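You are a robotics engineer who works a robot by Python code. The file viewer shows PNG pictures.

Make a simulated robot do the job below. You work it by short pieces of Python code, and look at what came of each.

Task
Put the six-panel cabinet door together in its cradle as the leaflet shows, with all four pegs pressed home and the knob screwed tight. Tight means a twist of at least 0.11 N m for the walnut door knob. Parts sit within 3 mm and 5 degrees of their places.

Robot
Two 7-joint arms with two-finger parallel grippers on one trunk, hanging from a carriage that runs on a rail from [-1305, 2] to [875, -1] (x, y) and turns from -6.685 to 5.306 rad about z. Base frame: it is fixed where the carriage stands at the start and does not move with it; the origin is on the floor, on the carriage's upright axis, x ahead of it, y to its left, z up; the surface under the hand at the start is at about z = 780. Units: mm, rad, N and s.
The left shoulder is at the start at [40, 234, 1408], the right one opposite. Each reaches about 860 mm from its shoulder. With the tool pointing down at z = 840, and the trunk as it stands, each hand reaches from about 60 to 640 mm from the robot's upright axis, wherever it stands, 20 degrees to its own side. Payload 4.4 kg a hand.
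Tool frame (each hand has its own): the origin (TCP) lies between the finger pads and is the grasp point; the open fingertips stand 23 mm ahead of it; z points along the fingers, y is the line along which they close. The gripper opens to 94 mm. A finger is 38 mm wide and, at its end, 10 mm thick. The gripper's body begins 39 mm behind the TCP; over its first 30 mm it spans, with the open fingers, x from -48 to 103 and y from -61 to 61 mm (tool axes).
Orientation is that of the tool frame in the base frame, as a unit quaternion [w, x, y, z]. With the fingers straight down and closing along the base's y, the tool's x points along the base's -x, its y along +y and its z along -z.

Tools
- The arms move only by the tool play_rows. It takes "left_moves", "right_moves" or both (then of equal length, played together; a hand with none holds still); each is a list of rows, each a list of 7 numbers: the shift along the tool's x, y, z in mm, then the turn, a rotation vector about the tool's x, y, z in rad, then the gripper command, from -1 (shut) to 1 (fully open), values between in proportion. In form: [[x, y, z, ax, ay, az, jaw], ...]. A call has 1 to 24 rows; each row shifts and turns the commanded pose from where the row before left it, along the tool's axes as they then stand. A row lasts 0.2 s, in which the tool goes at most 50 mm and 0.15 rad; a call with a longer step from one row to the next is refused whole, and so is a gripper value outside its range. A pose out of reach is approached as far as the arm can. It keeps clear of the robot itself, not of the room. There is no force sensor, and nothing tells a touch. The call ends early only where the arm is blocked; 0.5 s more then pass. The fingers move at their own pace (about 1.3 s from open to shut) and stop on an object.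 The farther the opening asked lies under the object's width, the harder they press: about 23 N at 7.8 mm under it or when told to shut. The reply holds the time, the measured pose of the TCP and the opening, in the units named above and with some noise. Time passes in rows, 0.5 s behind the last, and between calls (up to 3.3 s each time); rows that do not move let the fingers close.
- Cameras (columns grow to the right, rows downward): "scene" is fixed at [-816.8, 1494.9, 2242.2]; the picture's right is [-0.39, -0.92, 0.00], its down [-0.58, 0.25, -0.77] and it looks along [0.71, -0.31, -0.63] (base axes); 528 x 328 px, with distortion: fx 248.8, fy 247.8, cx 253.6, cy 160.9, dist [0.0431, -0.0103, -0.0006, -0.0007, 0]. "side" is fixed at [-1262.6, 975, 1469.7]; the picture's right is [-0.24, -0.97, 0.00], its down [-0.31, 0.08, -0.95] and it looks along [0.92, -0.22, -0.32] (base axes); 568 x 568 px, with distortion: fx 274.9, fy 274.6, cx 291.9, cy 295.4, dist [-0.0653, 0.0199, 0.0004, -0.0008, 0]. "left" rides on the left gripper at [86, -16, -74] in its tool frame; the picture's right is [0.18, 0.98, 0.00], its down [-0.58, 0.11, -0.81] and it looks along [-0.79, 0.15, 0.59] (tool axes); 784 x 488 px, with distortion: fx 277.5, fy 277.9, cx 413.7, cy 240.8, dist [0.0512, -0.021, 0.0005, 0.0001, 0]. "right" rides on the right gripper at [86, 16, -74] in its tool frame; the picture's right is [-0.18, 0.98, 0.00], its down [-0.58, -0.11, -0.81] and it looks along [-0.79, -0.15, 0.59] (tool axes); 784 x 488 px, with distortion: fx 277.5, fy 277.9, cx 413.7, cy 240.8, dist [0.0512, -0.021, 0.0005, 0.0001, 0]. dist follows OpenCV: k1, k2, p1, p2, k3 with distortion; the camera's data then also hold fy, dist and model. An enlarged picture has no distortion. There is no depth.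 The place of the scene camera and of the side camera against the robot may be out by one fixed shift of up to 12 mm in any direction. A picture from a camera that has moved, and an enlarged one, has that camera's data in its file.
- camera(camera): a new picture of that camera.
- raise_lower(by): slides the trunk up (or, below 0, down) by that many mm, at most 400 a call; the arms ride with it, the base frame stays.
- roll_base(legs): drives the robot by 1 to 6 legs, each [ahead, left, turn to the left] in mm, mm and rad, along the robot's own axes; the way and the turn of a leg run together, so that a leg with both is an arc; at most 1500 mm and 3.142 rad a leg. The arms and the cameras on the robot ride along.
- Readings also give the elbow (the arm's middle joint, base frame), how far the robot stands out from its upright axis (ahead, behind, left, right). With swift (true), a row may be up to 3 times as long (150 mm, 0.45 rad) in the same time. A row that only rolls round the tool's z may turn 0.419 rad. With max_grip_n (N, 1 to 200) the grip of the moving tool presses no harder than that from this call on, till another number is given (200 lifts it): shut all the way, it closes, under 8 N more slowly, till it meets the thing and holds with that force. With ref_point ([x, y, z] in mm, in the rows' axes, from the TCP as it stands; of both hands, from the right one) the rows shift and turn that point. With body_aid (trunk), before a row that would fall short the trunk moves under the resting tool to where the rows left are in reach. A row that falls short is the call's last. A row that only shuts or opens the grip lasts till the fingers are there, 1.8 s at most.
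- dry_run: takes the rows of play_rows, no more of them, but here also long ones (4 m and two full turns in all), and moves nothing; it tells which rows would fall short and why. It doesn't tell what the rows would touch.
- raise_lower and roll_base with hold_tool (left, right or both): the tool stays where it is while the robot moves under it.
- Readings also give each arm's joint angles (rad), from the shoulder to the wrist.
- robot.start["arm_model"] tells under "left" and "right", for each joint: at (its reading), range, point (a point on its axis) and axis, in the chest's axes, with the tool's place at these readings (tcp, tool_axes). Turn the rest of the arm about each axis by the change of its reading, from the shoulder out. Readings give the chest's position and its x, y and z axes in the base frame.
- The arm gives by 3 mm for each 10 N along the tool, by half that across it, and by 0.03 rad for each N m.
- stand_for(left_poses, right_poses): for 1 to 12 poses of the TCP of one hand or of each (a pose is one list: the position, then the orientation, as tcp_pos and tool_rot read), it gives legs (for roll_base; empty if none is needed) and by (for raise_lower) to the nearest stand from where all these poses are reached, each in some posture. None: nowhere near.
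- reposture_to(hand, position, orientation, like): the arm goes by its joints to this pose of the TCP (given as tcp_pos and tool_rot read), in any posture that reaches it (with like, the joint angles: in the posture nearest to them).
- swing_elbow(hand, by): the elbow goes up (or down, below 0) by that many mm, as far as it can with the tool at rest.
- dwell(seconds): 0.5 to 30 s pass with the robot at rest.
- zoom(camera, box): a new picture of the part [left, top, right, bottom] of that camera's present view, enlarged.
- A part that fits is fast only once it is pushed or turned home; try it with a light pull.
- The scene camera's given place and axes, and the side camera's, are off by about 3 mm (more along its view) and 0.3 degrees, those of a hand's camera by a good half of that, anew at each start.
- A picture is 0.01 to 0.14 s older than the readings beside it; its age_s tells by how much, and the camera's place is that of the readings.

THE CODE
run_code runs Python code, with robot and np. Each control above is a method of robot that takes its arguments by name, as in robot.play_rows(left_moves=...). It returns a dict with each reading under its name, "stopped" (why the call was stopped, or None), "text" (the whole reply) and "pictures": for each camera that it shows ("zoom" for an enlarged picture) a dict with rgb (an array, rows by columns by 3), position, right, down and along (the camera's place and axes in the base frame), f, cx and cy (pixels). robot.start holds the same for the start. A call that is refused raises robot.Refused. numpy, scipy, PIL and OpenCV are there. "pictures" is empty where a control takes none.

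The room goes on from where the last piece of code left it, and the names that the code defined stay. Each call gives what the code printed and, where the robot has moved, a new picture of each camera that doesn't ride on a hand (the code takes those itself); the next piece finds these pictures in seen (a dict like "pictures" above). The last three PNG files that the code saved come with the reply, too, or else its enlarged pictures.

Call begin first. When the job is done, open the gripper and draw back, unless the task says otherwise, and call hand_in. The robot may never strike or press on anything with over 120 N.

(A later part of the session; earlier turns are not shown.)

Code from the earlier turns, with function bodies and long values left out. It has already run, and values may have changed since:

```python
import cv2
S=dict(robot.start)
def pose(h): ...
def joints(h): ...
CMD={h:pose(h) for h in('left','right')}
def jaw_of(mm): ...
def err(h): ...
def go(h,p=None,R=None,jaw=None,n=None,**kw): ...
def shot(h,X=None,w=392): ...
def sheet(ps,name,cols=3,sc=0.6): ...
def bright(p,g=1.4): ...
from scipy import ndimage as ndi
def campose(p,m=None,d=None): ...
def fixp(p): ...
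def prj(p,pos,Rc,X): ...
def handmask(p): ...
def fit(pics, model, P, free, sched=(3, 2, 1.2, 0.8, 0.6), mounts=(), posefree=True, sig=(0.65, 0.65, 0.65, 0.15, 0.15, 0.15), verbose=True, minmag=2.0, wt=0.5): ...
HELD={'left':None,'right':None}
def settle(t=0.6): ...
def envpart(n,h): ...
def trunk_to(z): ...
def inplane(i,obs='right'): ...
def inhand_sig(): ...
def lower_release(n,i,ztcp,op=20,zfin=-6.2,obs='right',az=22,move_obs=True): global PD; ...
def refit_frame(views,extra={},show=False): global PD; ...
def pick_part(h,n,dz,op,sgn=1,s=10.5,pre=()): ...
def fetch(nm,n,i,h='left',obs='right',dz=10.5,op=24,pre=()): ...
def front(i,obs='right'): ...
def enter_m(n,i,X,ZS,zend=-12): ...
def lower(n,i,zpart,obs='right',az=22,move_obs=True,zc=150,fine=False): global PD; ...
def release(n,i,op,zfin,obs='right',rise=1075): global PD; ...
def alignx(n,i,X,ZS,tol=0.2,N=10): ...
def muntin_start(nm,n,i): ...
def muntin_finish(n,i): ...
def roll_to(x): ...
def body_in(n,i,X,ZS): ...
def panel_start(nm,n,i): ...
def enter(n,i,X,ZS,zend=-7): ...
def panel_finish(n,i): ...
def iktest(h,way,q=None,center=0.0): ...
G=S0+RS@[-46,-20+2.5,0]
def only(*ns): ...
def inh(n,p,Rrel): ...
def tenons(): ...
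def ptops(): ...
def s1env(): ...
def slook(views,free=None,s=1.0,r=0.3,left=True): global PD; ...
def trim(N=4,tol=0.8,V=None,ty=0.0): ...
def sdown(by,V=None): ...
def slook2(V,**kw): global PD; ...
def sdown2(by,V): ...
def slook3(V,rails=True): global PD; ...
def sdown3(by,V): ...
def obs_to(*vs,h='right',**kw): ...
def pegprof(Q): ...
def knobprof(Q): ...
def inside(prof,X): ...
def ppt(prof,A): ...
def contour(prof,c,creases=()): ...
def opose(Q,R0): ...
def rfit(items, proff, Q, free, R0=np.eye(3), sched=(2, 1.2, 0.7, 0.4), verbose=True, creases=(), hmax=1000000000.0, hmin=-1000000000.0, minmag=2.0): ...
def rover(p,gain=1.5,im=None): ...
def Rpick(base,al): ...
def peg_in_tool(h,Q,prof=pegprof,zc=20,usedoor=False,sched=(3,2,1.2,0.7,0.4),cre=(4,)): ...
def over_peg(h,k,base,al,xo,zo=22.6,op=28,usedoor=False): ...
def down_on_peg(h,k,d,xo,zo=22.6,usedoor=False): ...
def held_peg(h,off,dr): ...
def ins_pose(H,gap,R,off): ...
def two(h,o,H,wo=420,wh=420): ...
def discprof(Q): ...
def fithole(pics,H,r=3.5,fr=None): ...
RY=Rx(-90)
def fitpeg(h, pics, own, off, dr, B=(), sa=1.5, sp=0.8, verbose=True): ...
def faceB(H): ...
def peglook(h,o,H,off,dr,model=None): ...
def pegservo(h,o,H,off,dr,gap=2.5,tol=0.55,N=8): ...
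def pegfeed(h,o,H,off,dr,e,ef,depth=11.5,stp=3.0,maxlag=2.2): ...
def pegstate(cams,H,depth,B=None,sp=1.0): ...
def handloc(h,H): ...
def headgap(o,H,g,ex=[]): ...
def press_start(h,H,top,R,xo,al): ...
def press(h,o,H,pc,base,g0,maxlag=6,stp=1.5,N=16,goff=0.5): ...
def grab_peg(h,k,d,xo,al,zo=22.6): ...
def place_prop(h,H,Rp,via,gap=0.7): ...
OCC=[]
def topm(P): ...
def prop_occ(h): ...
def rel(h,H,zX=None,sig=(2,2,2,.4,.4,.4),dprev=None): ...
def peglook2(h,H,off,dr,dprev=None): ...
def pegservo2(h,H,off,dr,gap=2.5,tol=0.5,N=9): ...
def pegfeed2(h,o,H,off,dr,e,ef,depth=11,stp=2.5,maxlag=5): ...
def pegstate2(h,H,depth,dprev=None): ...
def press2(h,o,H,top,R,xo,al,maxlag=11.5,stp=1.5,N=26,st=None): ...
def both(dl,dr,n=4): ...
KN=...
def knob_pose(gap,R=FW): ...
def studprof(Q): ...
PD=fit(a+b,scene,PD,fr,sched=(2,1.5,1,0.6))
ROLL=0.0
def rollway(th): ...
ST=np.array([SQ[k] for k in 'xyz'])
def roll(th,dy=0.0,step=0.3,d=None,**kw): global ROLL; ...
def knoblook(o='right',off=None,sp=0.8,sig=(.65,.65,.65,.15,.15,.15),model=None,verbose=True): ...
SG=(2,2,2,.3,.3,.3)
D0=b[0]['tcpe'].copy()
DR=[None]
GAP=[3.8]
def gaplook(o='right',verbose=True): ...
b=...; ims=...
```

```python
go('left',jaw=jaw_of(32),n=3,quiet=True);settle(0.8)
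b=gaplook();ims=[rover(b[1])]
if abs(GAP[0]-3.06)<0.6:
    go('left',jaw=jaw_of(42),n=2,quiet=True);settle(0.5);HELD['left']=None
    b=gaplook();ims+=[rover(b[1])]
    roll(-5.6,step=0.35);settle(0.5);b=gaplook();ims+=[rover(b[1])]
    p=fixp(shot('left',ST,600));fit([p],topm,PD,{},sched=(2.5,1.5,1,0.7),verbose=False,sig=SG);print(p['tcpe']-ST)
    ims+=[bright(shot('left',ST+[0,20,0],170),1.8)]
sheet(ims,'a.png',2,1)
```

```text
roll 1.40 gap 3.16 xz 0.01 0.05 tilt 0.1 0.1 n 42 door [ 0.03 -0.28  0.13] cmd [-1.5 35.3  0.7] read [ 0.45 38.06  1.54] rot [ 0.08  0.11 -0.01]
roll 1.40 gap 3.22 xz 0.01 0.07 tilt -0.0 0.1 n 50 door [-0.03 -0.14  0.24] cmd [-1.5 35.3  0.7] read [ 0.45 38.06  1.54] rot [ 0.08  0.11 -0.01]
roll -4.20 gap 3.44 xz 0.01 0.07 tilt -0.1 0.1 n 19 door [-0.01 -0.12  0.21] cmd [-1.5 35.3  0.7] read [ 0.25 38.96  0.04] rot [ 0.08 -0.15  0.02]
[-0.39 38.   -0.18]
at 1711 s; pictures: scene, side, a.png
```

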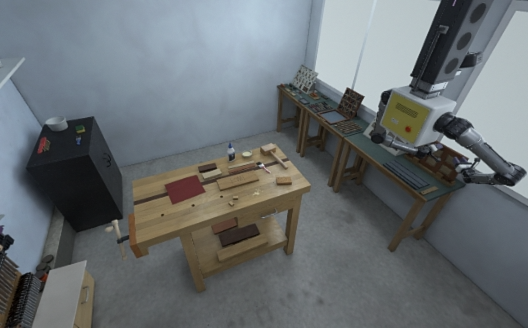

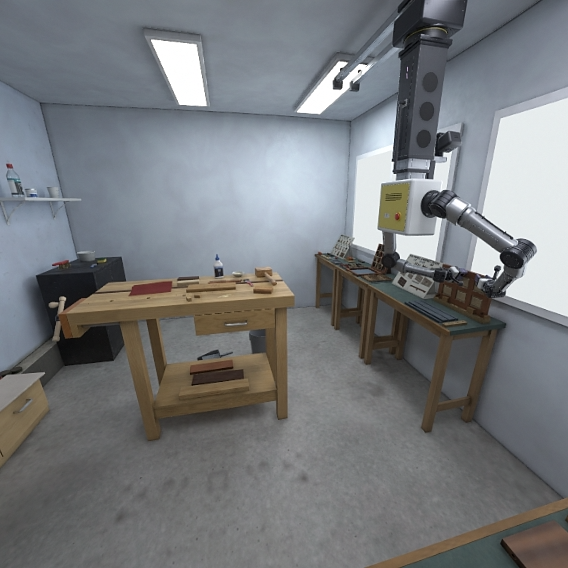

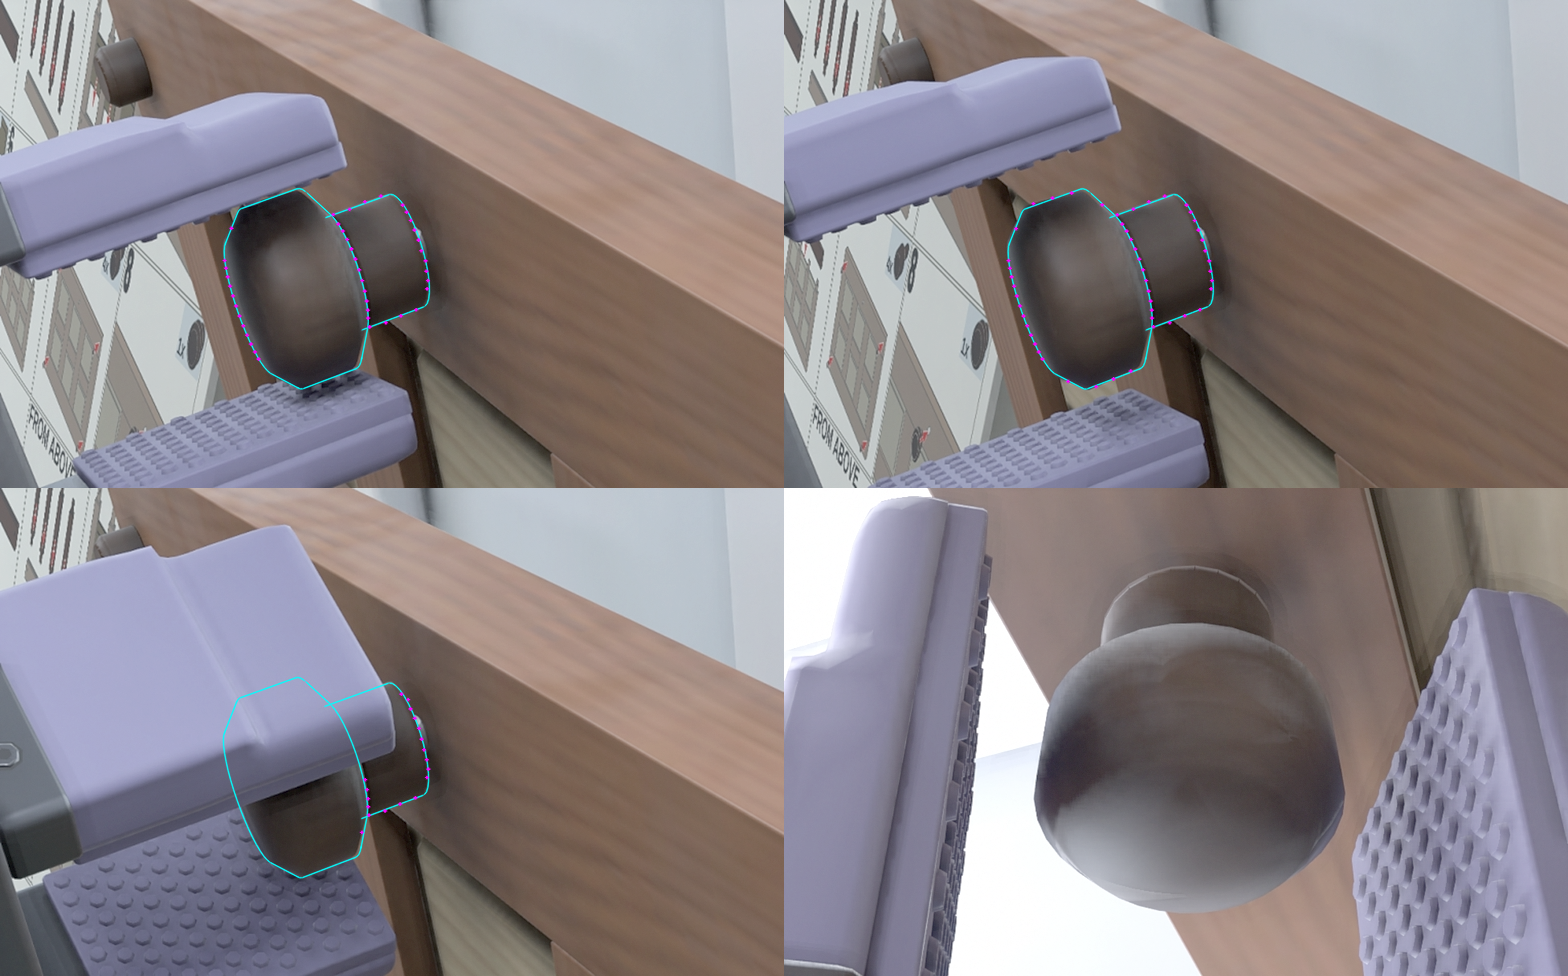

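```python
ims=[]
def stroke(grip,th=5.6,nseg=2,follow=True):
    go('left',jaw=jaw_of(31),n=2,quiet=True);settle(0.5)
    go('left',jaw=-1,n=3,quiet=True,max_grip_n=grip);settle(1.0);print('opening',S['left_opening'])
    for k in range(nseg):
        roll(th/nseg,dy=-th/nseg/(2*np.pi)*follow,step=0.25);settle(0.5);b=gaplook()
    go('left',jaw=jaw_of(42),n=3,quiet=True);settle(0.8);b=gaplook();return b
for s_ in range(2):
    b=stroke(10);ims+=[rover(b[1])]
    roll(-5.6,step=0.35);settle(0.5)
sheet(ims,'a.png',2,1)
```

```text
opening 27.5
roll -1.40 gap 2.82 xz 0.02 0.18 tilt -0.1 0.1 n 24 door [ 0.38 -0.3   0.5 ] cmd [-1.5  34.85  0.7 ] read [ 0.25 38.06  0.74] rot [-0.23 -0.11 -0.18]
roll 1.40 gap 2.63 xz 0.03 0.37 tilt 0.3 0.1 n 39 door [-0.97 -0.42  0.65] cmd [-1.5  34.41  0.7 ] read [ 0.35 37.76  1.04] rot [-0.07 -0.21  0.17]
roll 1.40 gap 2.44 xz 0.02 0.18 tilt 0.1 0.2 n 47 door [-0.24 -0.33  0.45] cmd [-1.5  34.41  0.7 ] read [ 0.45 37.76  0.94] rot [-0.07 -0.21  0.17]
opening 27.9
roll -1.40 gap 1.81 xz 0.02 0.05 tilt -0.2 0.0 n 26 door [ 0.22  0.07 -0.31] cmd [-1.5  33.96  0.7 ] read [ 0.15 38.06  1.14] rot [-0.09 -0.11  0.15]
roll 1.40 gap 1.71 xz 0.02 0.32 tilt 0.2 0.1 n 42 door [-0.17 -0.94  0.72] cmd [-1.5  33.52  0.7 ] read [ 0.45 36.96  1.14] rot [ 0.07 -0.29 -0.09]
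roll 1.40 gap 1.67 xz 0.02 0.18 tilt 0.1 0.1 n 50 door [-0.48 -0.07  0.64] cmd [-1.5  33.52  0.7 ] read [ 0.45 36.96  1.04] rot [ 0.07 -0.29 -0.09]
at 1745 s; pictures: scene, side, a.png
```

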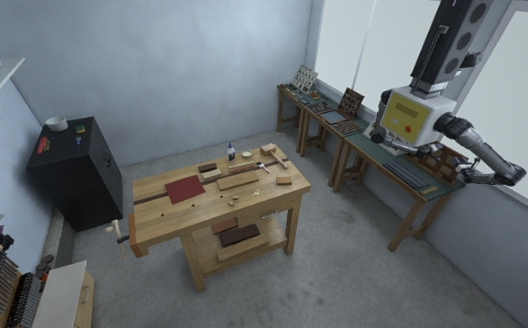

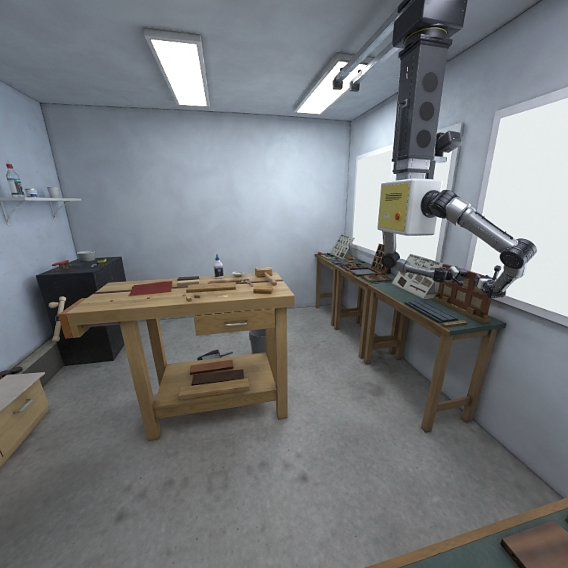

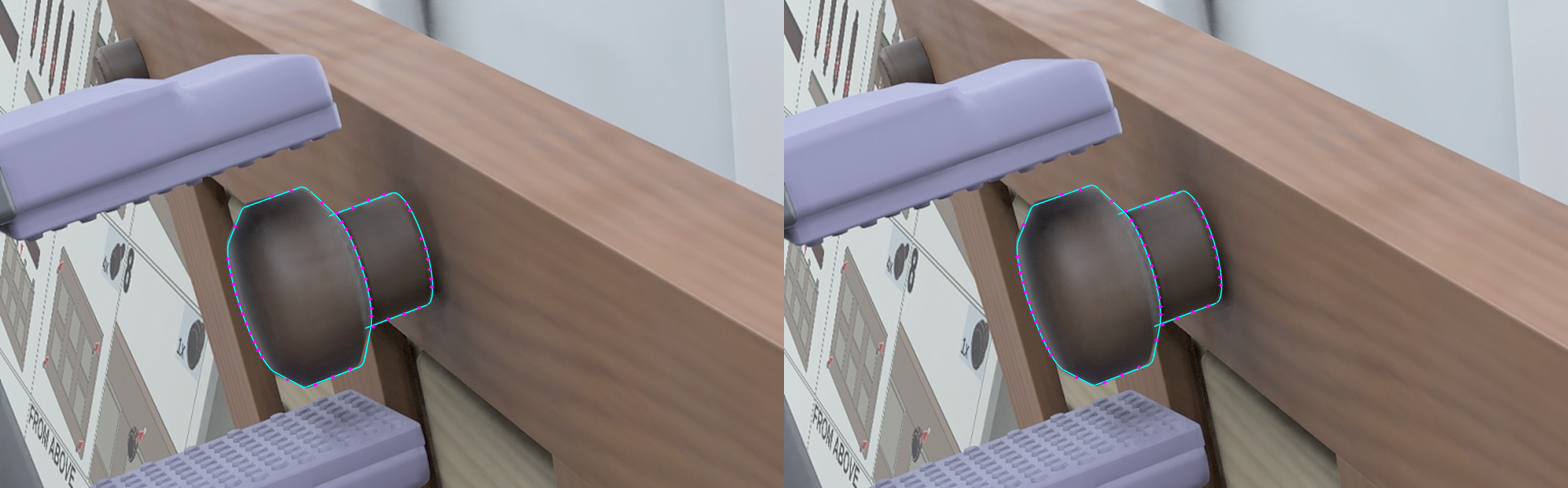

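```python
def grain(n=3):
    # the knob's surface unrolled, in the hand's own angle
    p0,R=pose('left');acc=[]
    w=fixp(shot('left',ST,600));fit([w],topm,PD,{},sched=(2.5,1.5,1,0.7),verbose=False,sig=SG)
    zs=[fixp(shot('left',p0+R@[0,0,17],131)) for i in range(n)];z=zs[0];z['d']=w['d'].copy();fixp(z)
    Q=dict(KN,x=ST[0],y=ST[1]+GAP[0],z=ST[2],a=0,b=0,c=0)
    Q=rfit([(z,[])],knobprof,Q,dict(x=1,y=0.4,z=1),R0=RY,sched=(1.5,1,0.6),minmag=1.2,verbose=False)
    c=np.array([Q[k] for k in 'xyz']);pos,Rc,_,Rt=campose(z);ex=Rt[:,0]*[1,0,1];ex/=np.linalg.norm(ex);ey=np.cross([0,-1.,0],ex)
    ph=np.radians(np.arange(-70,70.1,0.5));rows=[(KN['rh'],h) for h in np.arange(15.5,24.2,0.25)]+[(KN['rh']-t*(KN['rh']-KN['rc']),KN['h2']+t*(KN['H']-KN['h2'])) for t in np.arange(0.1,0.95,0.05)]+[(r,KN['H']) for r in np.arange(10,4,-0.25)]
    rows=[(KN['rs'],h) for h in np.arange(0.8,4.6,0.25)]+rows
    X=np.array([[c+[0,h,0]+r*(np.cos(f)*ex+np.sin(f)*ey) for f in ph] for r,h in rows]);u,_=prj(z,pos,Rc,X.reshape(-1,3));u=u.reshape(len(rows),len(ph),2).astype(np.float32)
    im=np.mean([q['rgb'].astype(np.float32) for q in zs],0);T=cv2.remap(im,u[...,0],u[...,1],cv2.INTER_LINEAR);m=cv2.remap(handmask(z).astype(np.float32),u[...,0],u[...,1],cv2.INTER_LINEAR)<0.01
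    L=np.log(T.mean(2)+3);hp=ndi.gaussian_filter(L,(1.5,1.2))-ndi.gaussian_filter(L,(1.5,9));return dict(hp=hp*m,m=m,z=z,roll=ROLL,T=T)
def gshift(g0,g1,rng=45):
    A,B=np.clip(g0['hp'],-.03,.03),np.clip(g1['hp'],-.03,.03);cs=[]
    for s in range(-2*rng,2*rng+1):
        a_,b_=(A[:,:A.shape[1]-s],B[:,s:]) if s>=0 else (A[:,-s:],B[:,:s]);cs.append((a_*b_).sum()/np.sqrt((a_**2).sum()*(b_**2).sum()+1e-12))
    cs=np.array(cs);i=cs.argmax();return (i-2*rng)/2,round(float(cs[i]),2),round(float(cs[2*rng]),2)
def gim(g): return np.clip(128+g['hp']*3000,0,255).astype(np.uint8)[...,None].repeat(3,2)
gs=[grain()]
for k in range(2):
    roll(0.2);settle(0.5);gs.append(grain());print('open, hand +11.5 deg:',gshift(gs[-2],gs[-1]))
roll(-0.4);settle(0.5)
go('left',jaw=jaw_of(31),n=2,quiet=True);settle(0.5);go('left',jaw=-1,n=3,quiet=True,max_grip_n=10);settle(1.0)
gs.append(grain())
for k in range(2):
    roll(0.35,dy=-0.05);settle(0.5);gs.append(grain());print('gripped, hand +20 deg:',gshift(gs[-2],gs[-1]))
sheet([gim(g) for g in gs],'a.png',2,2.5);sheet([bright(gs[0]['z'],2),bright(gs[-1]['z'],2)],'b.png',2,1)
```

```text
open, hand +11.5 deg: (np.float64(-0.5), 0.37, 0.37)
open, hand +11.5 deg: (np.float64(0.0), 0.35, 0.35)
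gripped, hand +20 deg: (np.float64(-0.5), 0.36, 0.35)
gripped, hand +20 deg: (np.float64(0.0), 0.38, 0.38)
at 1755 s; pictures: scene, side, a.png, b.png
```

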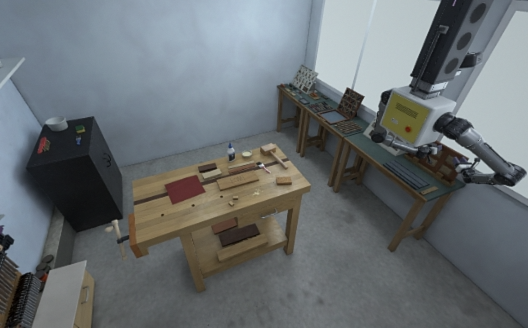

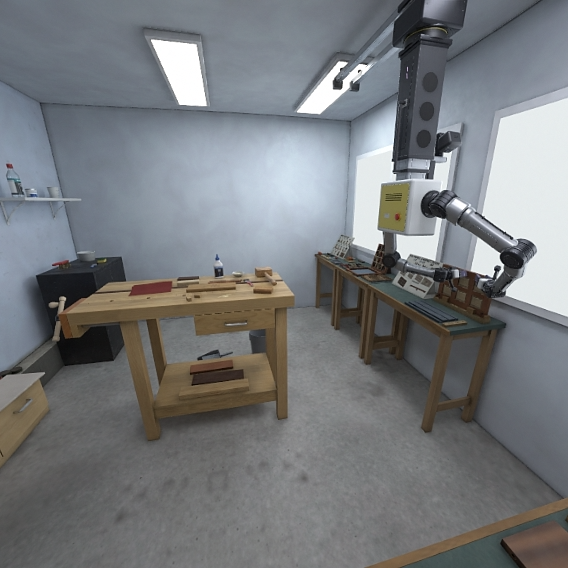

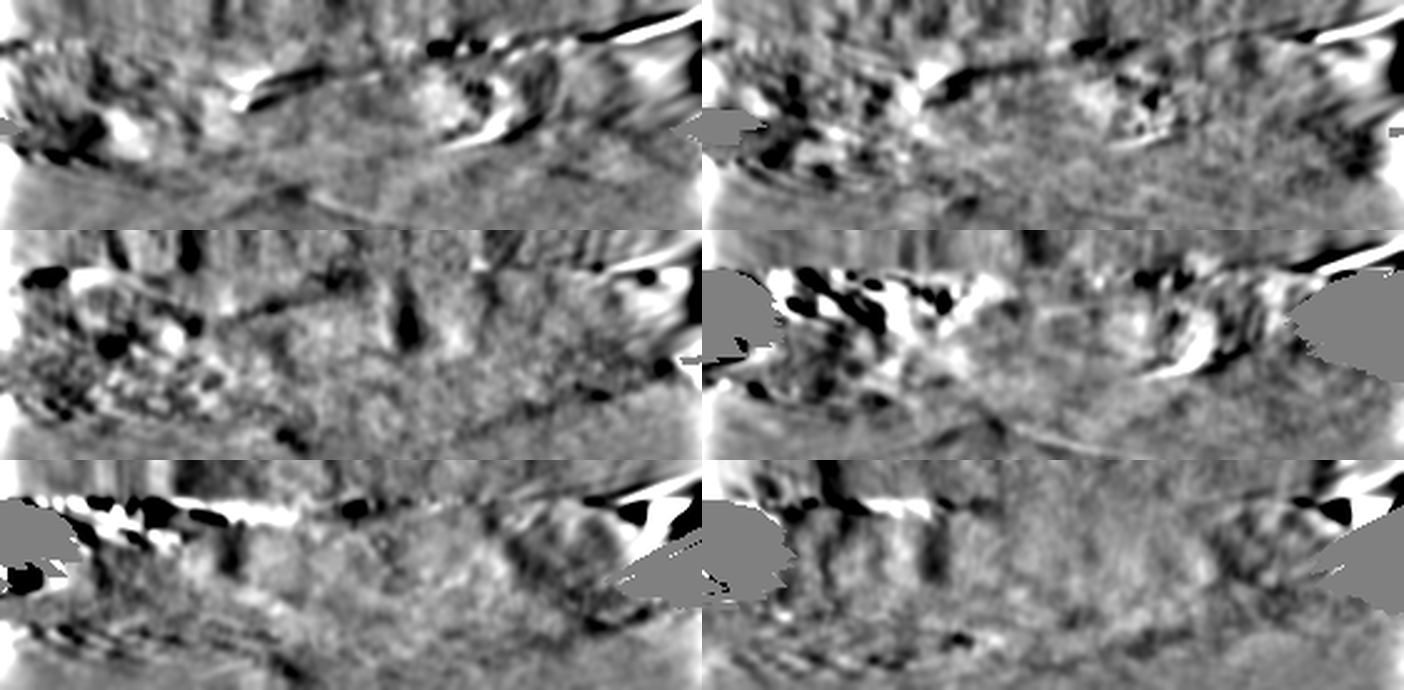

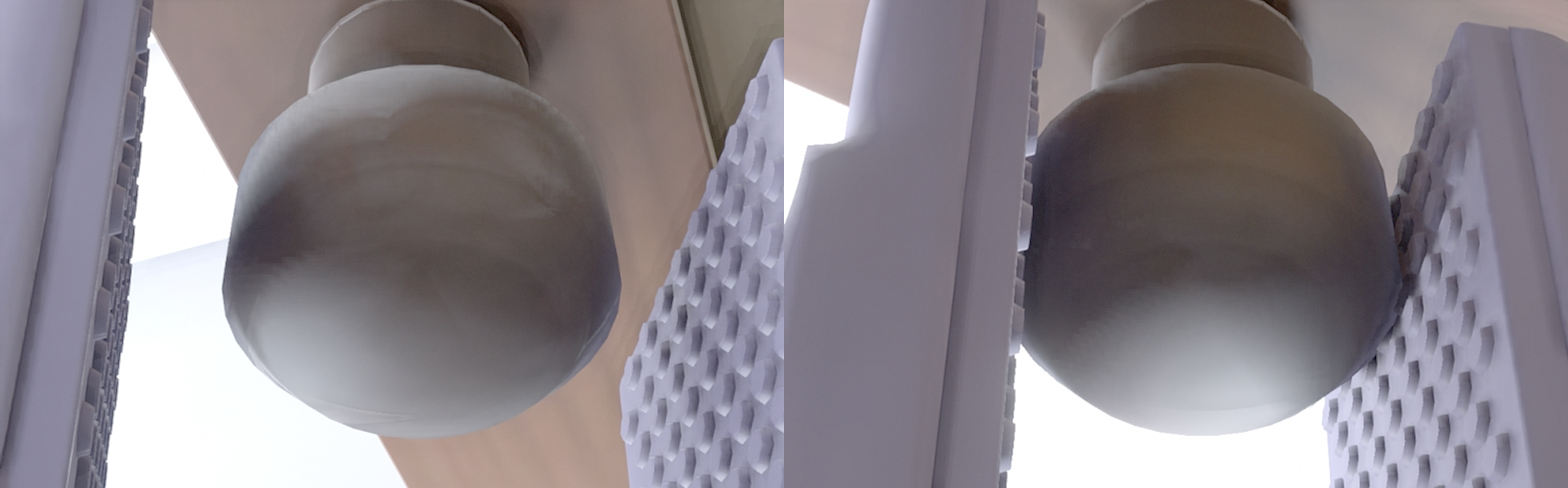

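```python
roll(1.4-ROLL,dy=-0.7,step=0.25);settle(0.5);b=gaplook()
go('left',jaw=jaw_of(42),n=3,quiet=True);settle(0.8);b=gaplook()
def avgshot(h,X,w,n=4):
    zs=[shot(h,X,w) for i in range(n)];z=zs[0];z['rgb']=np.mean([q['rgb'].astype(np.float32) for q in zs],0).round().astype(np.uint8);return fixp(z)
def enh(z,box=None):
    L=np.log(z['rgb'].astype(np.float32).mean(2)+3);hp=ndi.gaussian_filter(L,1.2)-ndi.gaussian_filter(L,9);return np.clip(128+hp*2500,0,255).astype(np.uint8)[...,None].repeat(3,2)
r1=avgshot('right',ST+[0,14,0],131)
gs=[]
for tr in(0.4,0.2,0.0):
    roll(tr-ROLL);settle(0.5);gs.append(grain())
print(gshift(gs[0],gs[1]),gshift(gs[1],gs[2]))
sheet([bright(r1,1.8),enh(r1),bright(gs[-1]['z'],1.8),enh(gs[-1]['z'])],'b.png',2,1);sheet([gim(g) for g in gs],'a.png',2,2.5)
```

```text
roll 1.40 gap 0.77 xz 0.02 0.32 tilt 0.2 0.2 n 41 door [-0.69  0.16 -0.55] cmd [-1.5  32.72  0.7 ] read [ 1.05 37.06  1.34] rot [ 0.07  0.03 -0.09]
roll 1.40 gap 0.75 xz 0.02 0.22 tilt 0.0 0.1 n 49 door [-0.62 -0.03  0.44] cmd [-1.5  32.72  0.7 ] read [ 1.05 37.16  1.34] rot [ 0.07  0.03 -0.09]
(np.float64(0.0), 0.38, 0.38) (np.float64(1.0), 0.42, 0.4)
at 1766 s; pictures: scene, side, b.png, a.png
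```

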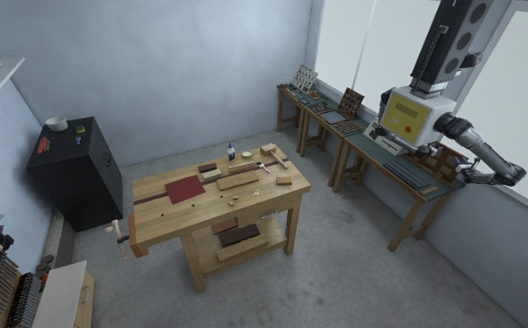

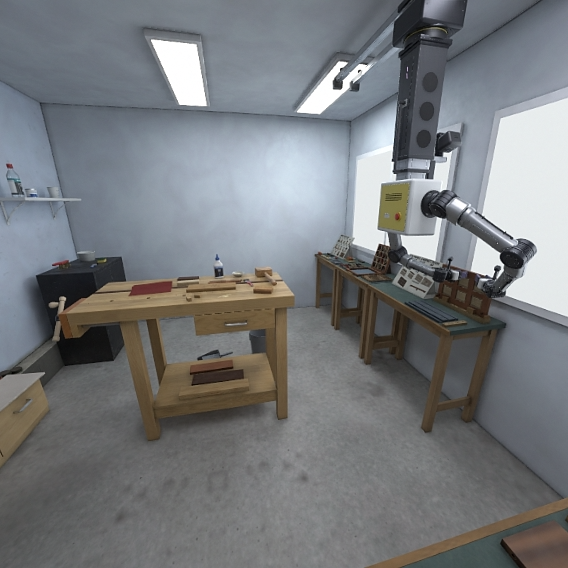

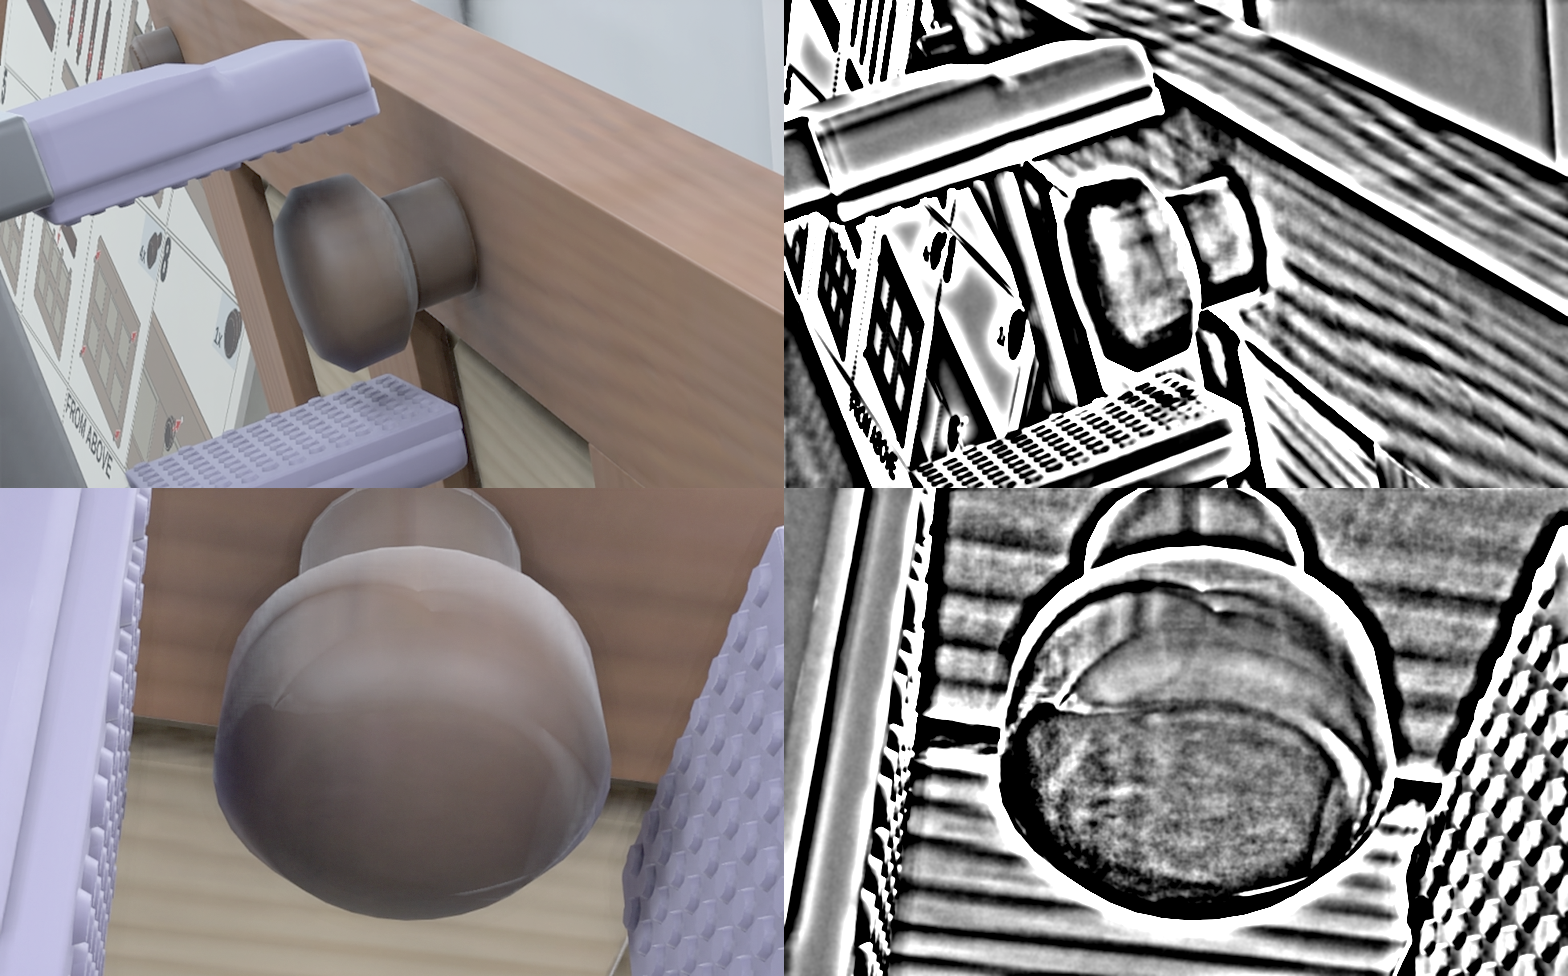

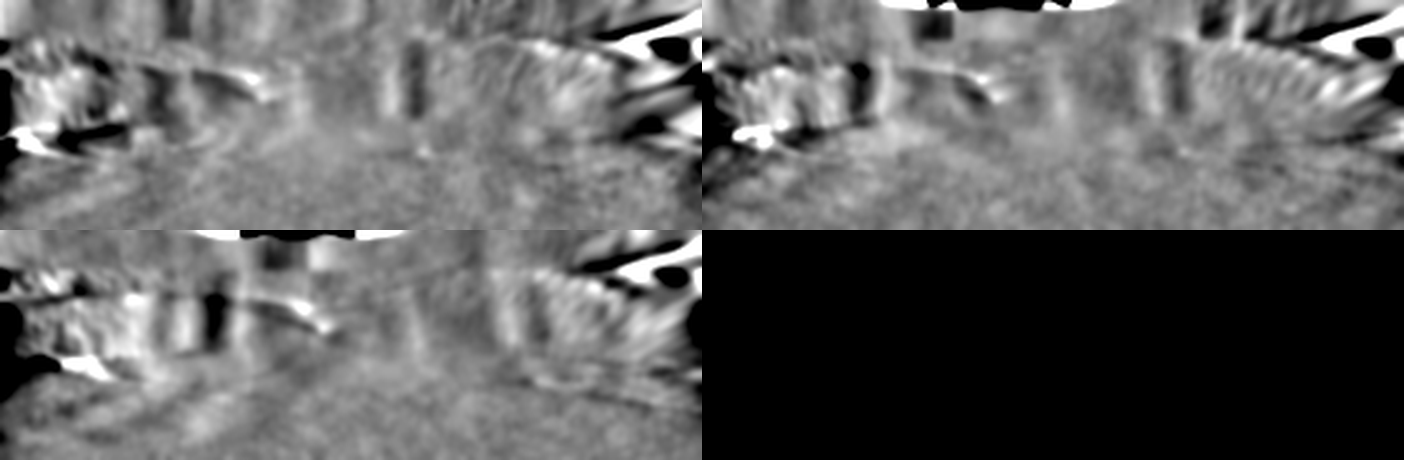

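```python
roll(-4.2-ROLL,step=0.35);settle(0.5)
b=stroke(10,nseg=4)
def grain2():
    roll(0-ROLL) if abs(ROLL)>1e-6 else None;settle(0.6);return grain(4)
def twist(grip,th=0.5):
    roll(-th/2-ROLL);settle(0.4)
    go('left',jaw=jaw_of(31),n=2,quiet=True);settle(0.5);go('left',jaw=-1,n=3,quiet=True,max_grip_n=grip);settle(1.2);op=S['left_opening'];e0=err('left')[1];q0=joints('left')[6]
    roll(th,step=0.08);settle(0.6);print('grip',grip,'opening',op,S['left_opening'],'rot err',e0,err('left')[1],'dq7 %.3f'%(joints('left')[6]-q0))
    go('left',jaw=jaw_of(42),n=3,quiet=True);settle(0.8)
def stripes(g): 
    s=np.clip(g['hp'][24:46],-.03,.03).mean(0);return s-ndi.gaussian_filter1d(s,12)
def sshift(g0,g1,rng=70):
    A,B=stripes(g0)[25:-25],stripes(g1)[25:-25];cs=[]
    for s in range(-2*rng,2*rng+1):
        a_,b_=(A[:len(A)-s],B[s:]) if s>=0 else (A[-s:],B[:s]);cs.append((a_*b_).sum()/np.sqrt((a_**2).sum()*(b_**2).sum()+1e-12))
    cs=np.array(cs);i=cs.argmax();return float((i-2*rng)/2),round(float(cs[i]),2),'at 0: %.2f'%cs[2*rng]
print('check on open-hand views',sshift(gs[0],gs[1],30),sshift(gs[1],gs[2],30))
G=[grain2()];twist(10);G.append(grain2());print(sshift(G[0],G[1],45))
sheet([gim(g) for g in G],'a.png',1,2.5);sheet([bright(g['z'],1.8) for g in G]+[enh(g['z']) for g in G],'b.png',2,1)
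```

```text
opening 27.7
roll -2.80 gap 0.08 xz 0.01 0.31 tilt -0.4 0.0 n 19 door [-0.26 -0.89  0.44] cmd [-1.5  32.49  0.7 ] read [-0.35 37.96  0.54] rot [ 0.09 -0.71  0.13]
roll -1.40 gap 0.17 xz 0.00 0.35 tilt 0.6 0.1 n 25 door [ 0.1  -0.67  0.35] cmd [-1.5  32.27  0.7 ] read [ 0.05 37.36  0.94] rot [ 0.08 -0.27  0.01]
roll -0.00 gap 0.51 xz 0.02 0.29 tilt 0.1 -0.0 n 11 door [-0.47 -1.57  1.36] cmd [-1.5  32.05  0.7 ] read [ 0.05 38.46  1.64] rot [-0.17 -0.29  0.06]
roll 1.40 gap 0.65 xz 0.03 0.46 tilt 0.6 0.2 n 39 door [-1.66 -1.5   0.92] cmd [-1.5  31.83  0.7 ] read [-1.45 38.16  1.74] rot [-0.09 -0.37 -0.15]
roll 1.40 gap 0.42 xz 0.02 0.31 tilt 0.2 0.2 n 50 door [-0.93 -0.    0.77] cmd [-1.5  31.83  0.7 ] read [-1.95 38.96  2.24] rot [-0.09 -0.37 -0.15]
check on open-hand views (11.5, 0.83, 'at 0: 0.48') (11.5, 0.9, 'at 0: 0.46')
Traceback (most recent call last):
  File "code185", line 18, in <module>
    G=[grain2()];twist(10);G.append(grain2());print(sshift(G[0],G[1],45))
                 ~~~~~^^^^
  File "code185", line 6, in twist
    roll(-th/2-ROLL);settle(0.4)
                     ~~~~~~^^^^^
  File "code46", line 2, in settle
    def settle(t=0.6): upd(robot.dwell(seconds=t))
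                           ~~~~~~~~~~~^^^^^^^^^^^
Refused: 0.4 is not a number from 0.5 to 30
at 1787 s; pictures: scene, side, 3823_zoom.png, 3824_zoom.png, 3825_zoom.png
```

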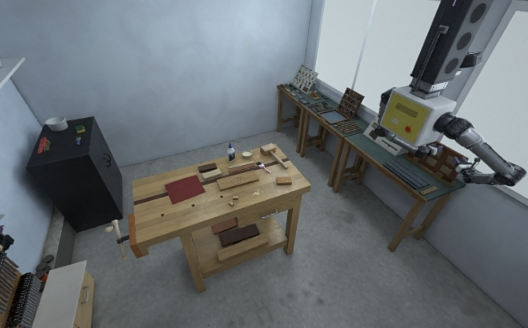

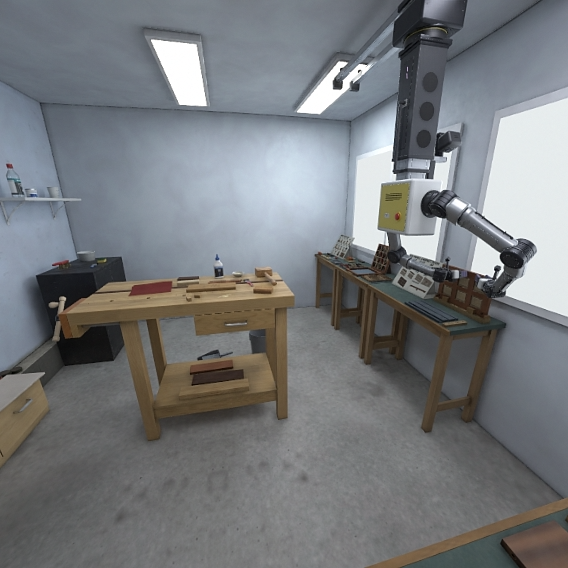

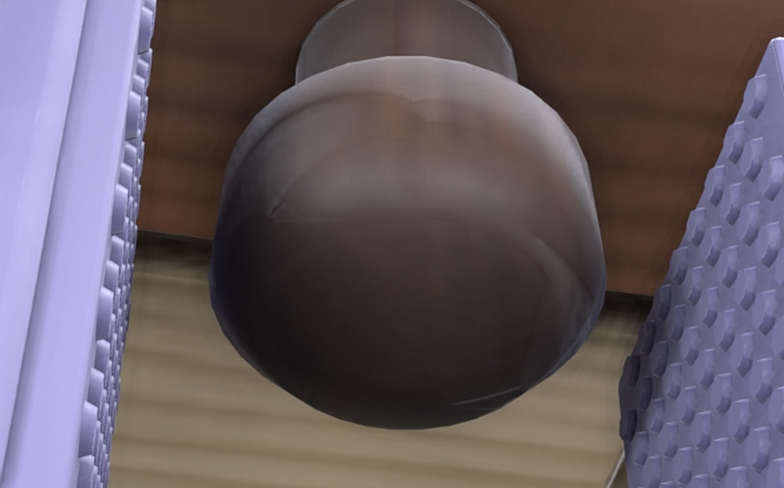

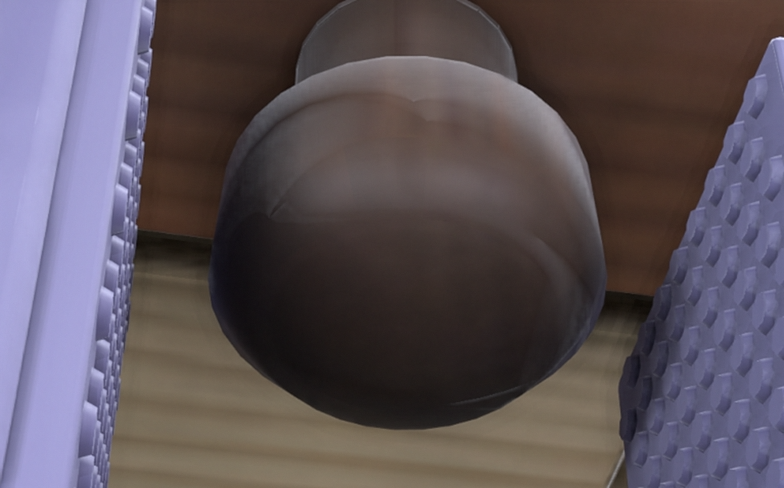

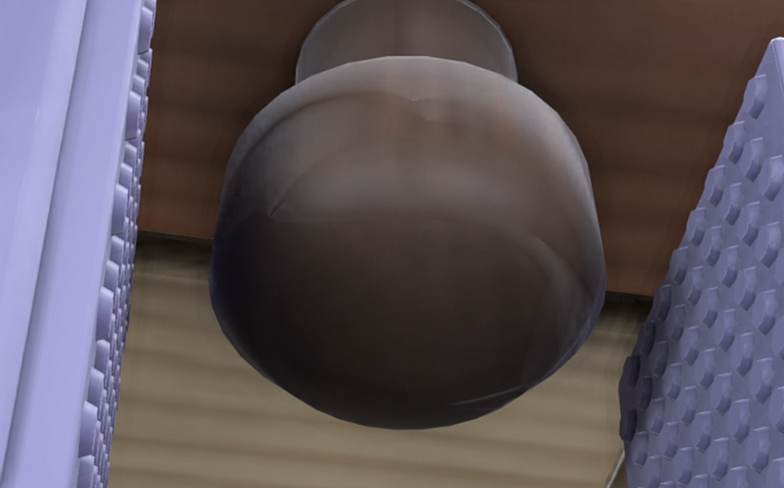

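```python
roll(0-ROLL);settle(0.6)
b=gaplook()
p=fixp(shot('left'))
from PIL import Image
Image.fromarray(p['rgb']).save('a.png')
Image.fromarray(b[1]['rgb']).save('b.png')
print(pose('left')[0]-ST,S['left_opening'])
```

```text
roll 0.00 gap 0.55 xz 0.02 0.37 tilt 0.3 -0.1 n 13 door [-1.03  0.08  0.89] cmd [-1.5  31.83  0.7 ] read [ 0.05 36.66  1.24] rot [-0.06 -0.4  -0.06]
[ 0.05 36.66  1.24] 41.3
at 1788 s; pictures: scene, side, a.png, b.png
```

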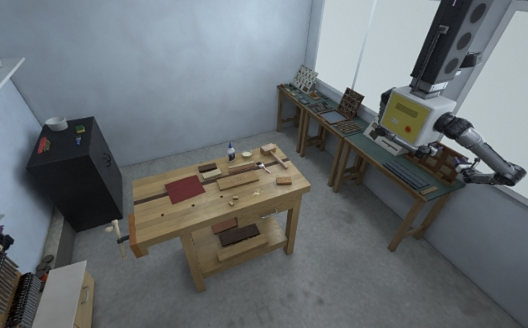

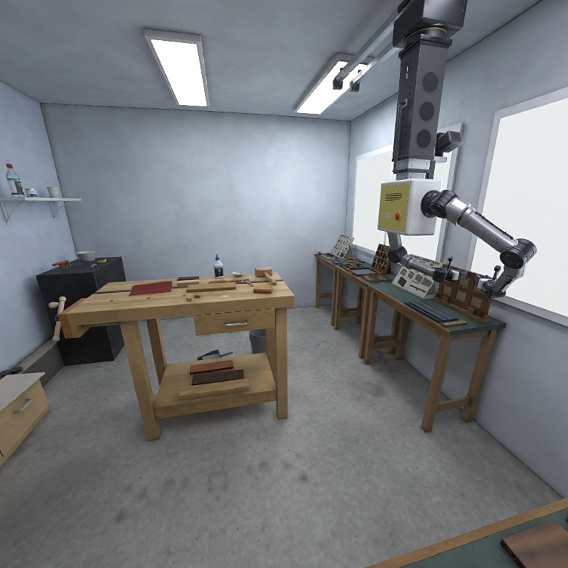

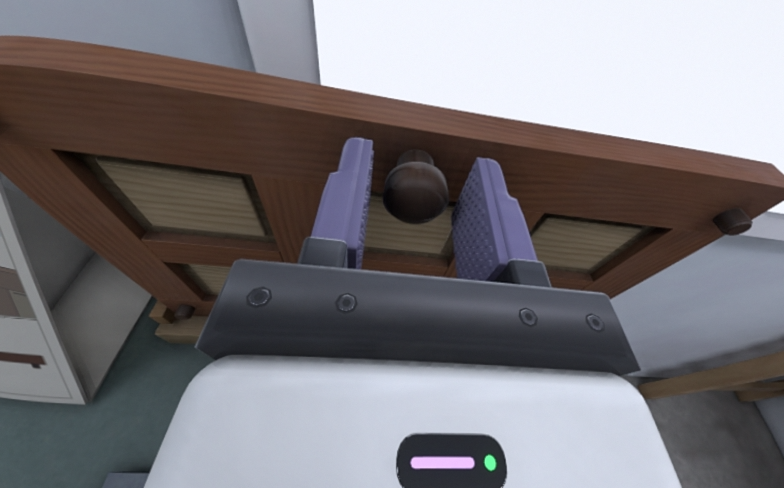

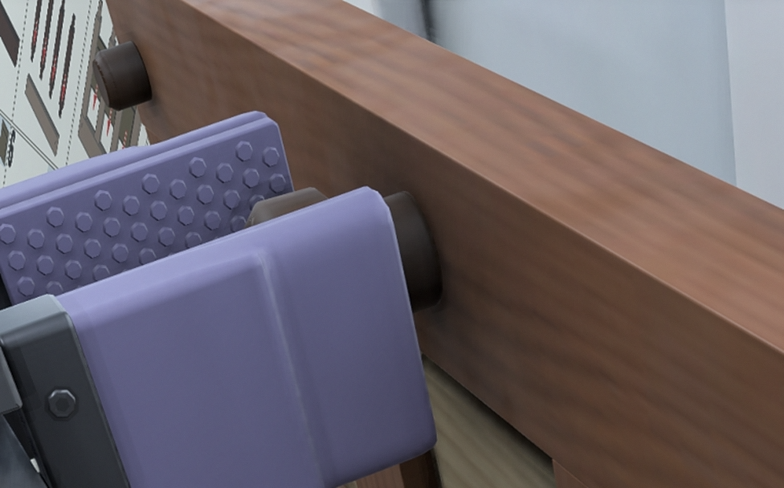

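```python
def owncheck():
    w=fixp(shot('left',ST,600));fit([w],topm,PD,{},sched=(2.5,1.5,1,0.7),verbose=False,sig=SG);fixp(w);print('own cam: tcp-ST',w['tcpe']-ST,'read',pose('left')[0]-ST,'cmd',CMD['left'][0]-ST);return w
w=owncheck();w=owncheck()
def twist(grip,th=0.5):
    roll(-th/2-ROLL);settle(0.5)
    go('left',jaw=jaw_of(31),n=2,quiet=True);settle(0.5);go('left',jaw=-1,n=3,quiet=True,max_grip_n=grip);settle(1.2);op=S['left_opening'];e0=err('left')[1];q0=joints('left')[6]
    roll(th,step=0.08);settle(0.6);print('grip',grip,'opening',op,S['left_opening'],'rot err',e0,err('left')[1],'dq7 %.3f'%(joints('left')[6]-q0))
    go('left',jaw=jaw_of(42),n=3,quiet=True);settle(0.8)
G=[grain2()]
G.append(grain2());print(sshift(G[-2],G[-1],45))
```

```text
own cam: tcp-ST [ 0.63 37.58  1.11] read [ 0.05 36.66  1.24] cmd [-1.5  31.83  0.7 ]
own cam: tcp-ST [ 0.61 37.6   1.12] read [ 0.05 36.66  1.24] cmd [-1.5  31.83  0.7 ]
(0.0, 0.99, 'at 0: 0.99')
at 1789 s; pictures: scene, side, 3845_zoom.png, 3846_zoom.png, 3847_zoom.png
```

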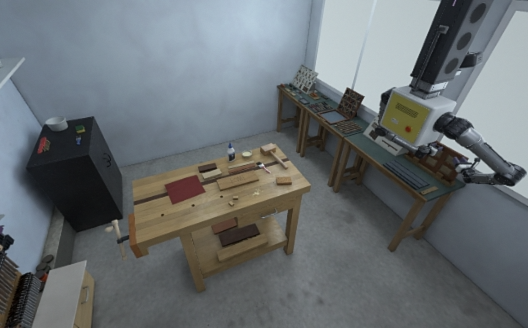

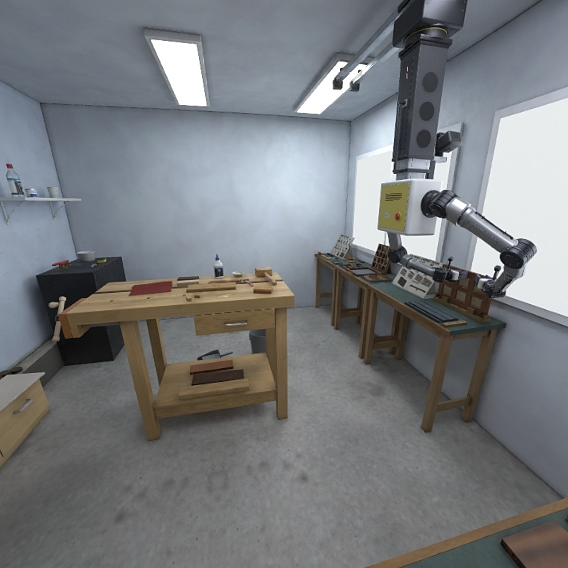

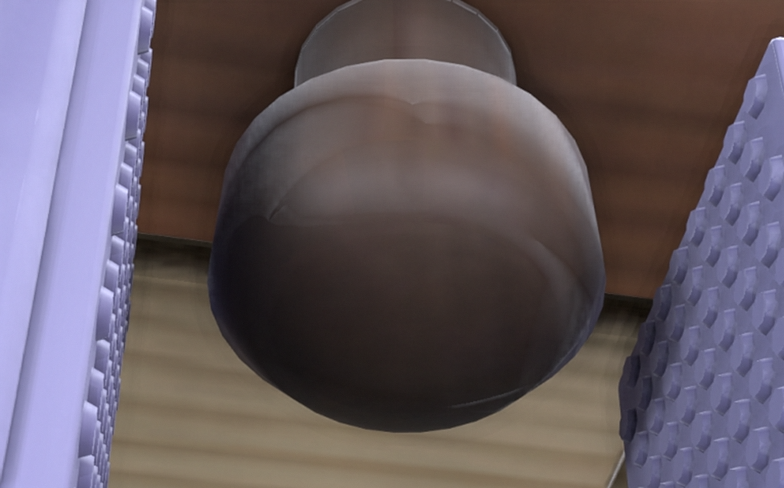

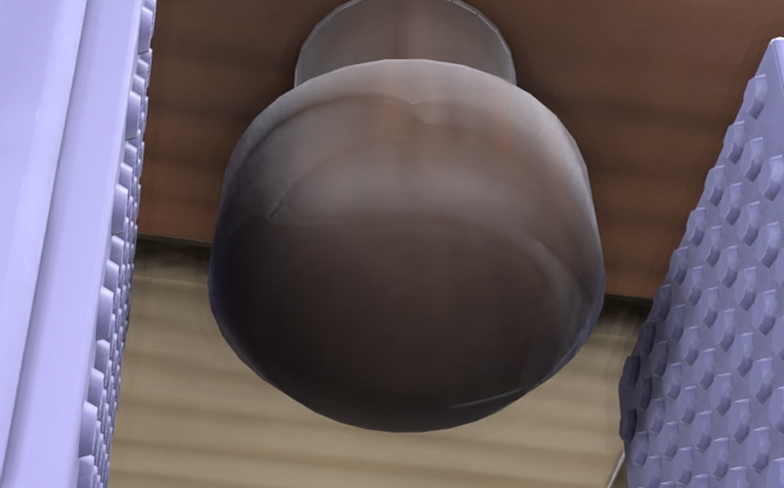

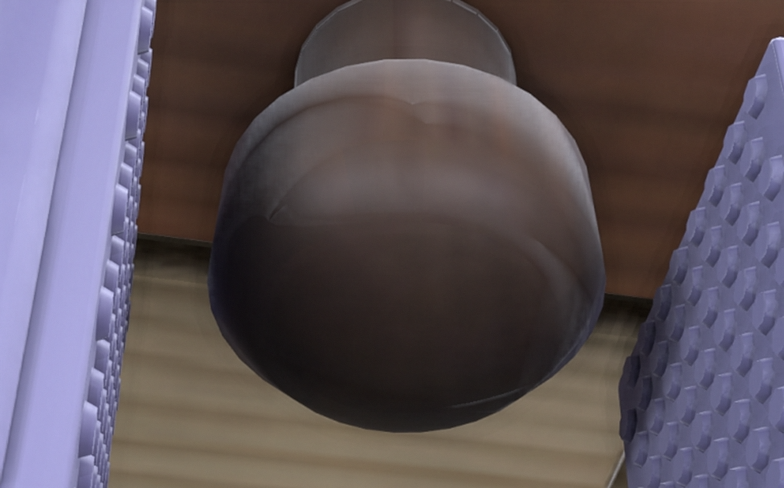

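```python
go('left',CMD['left'][0]+[-0.5,-1.2,-0.8],n=2,quiet=True);settle(0.6);w=owncheck()
G=[grain2()]
twist(10,0.5)
G.append(grain2());print(sshift(G[-2],G[-1],45))
def gsheet(Gs,name='a.png'):
    ims=[np.clip(128+g['hp']*2500,0,255).astype(np.uint8) for g in Gs]
    Image.fromarray(np.vstack(ims)).resize((ims[0].shape[1]*3,ims[0].shape[0]*len(ims)*2)).save(name)
gsheet(G);sheet([bright(g['z'],1.5) for g in G[-2:]],'b.png',cols=2,sc=0.8)
b=gaplook()
```

```text
own cam: tcp-ST [ 0.02 36.45  1.04] read [-1.05 37.56  1.84] cmd [-2.   30.63 -0.1 ]
grip 10 opening 27.3 27.0 rot err [ 0.1  -0.43 -0.13] [-0.   -0.38 -0.  ] dq7 -0.478
(0.0, 0.94, 'at 0: 0.94')
roll 0.00 gap 0.89 xz -0.00 -0.05 tilt -0.0 0.0 n 11 door [-0.36 -0.18  0.48] cmd [-2.   30.63 -0.1 ] read [-0.75 35.46  0.74] rot [-0.11 -0.46 -0.11]
at 1802 s; pictures: scene, side, a.png, b.png
```

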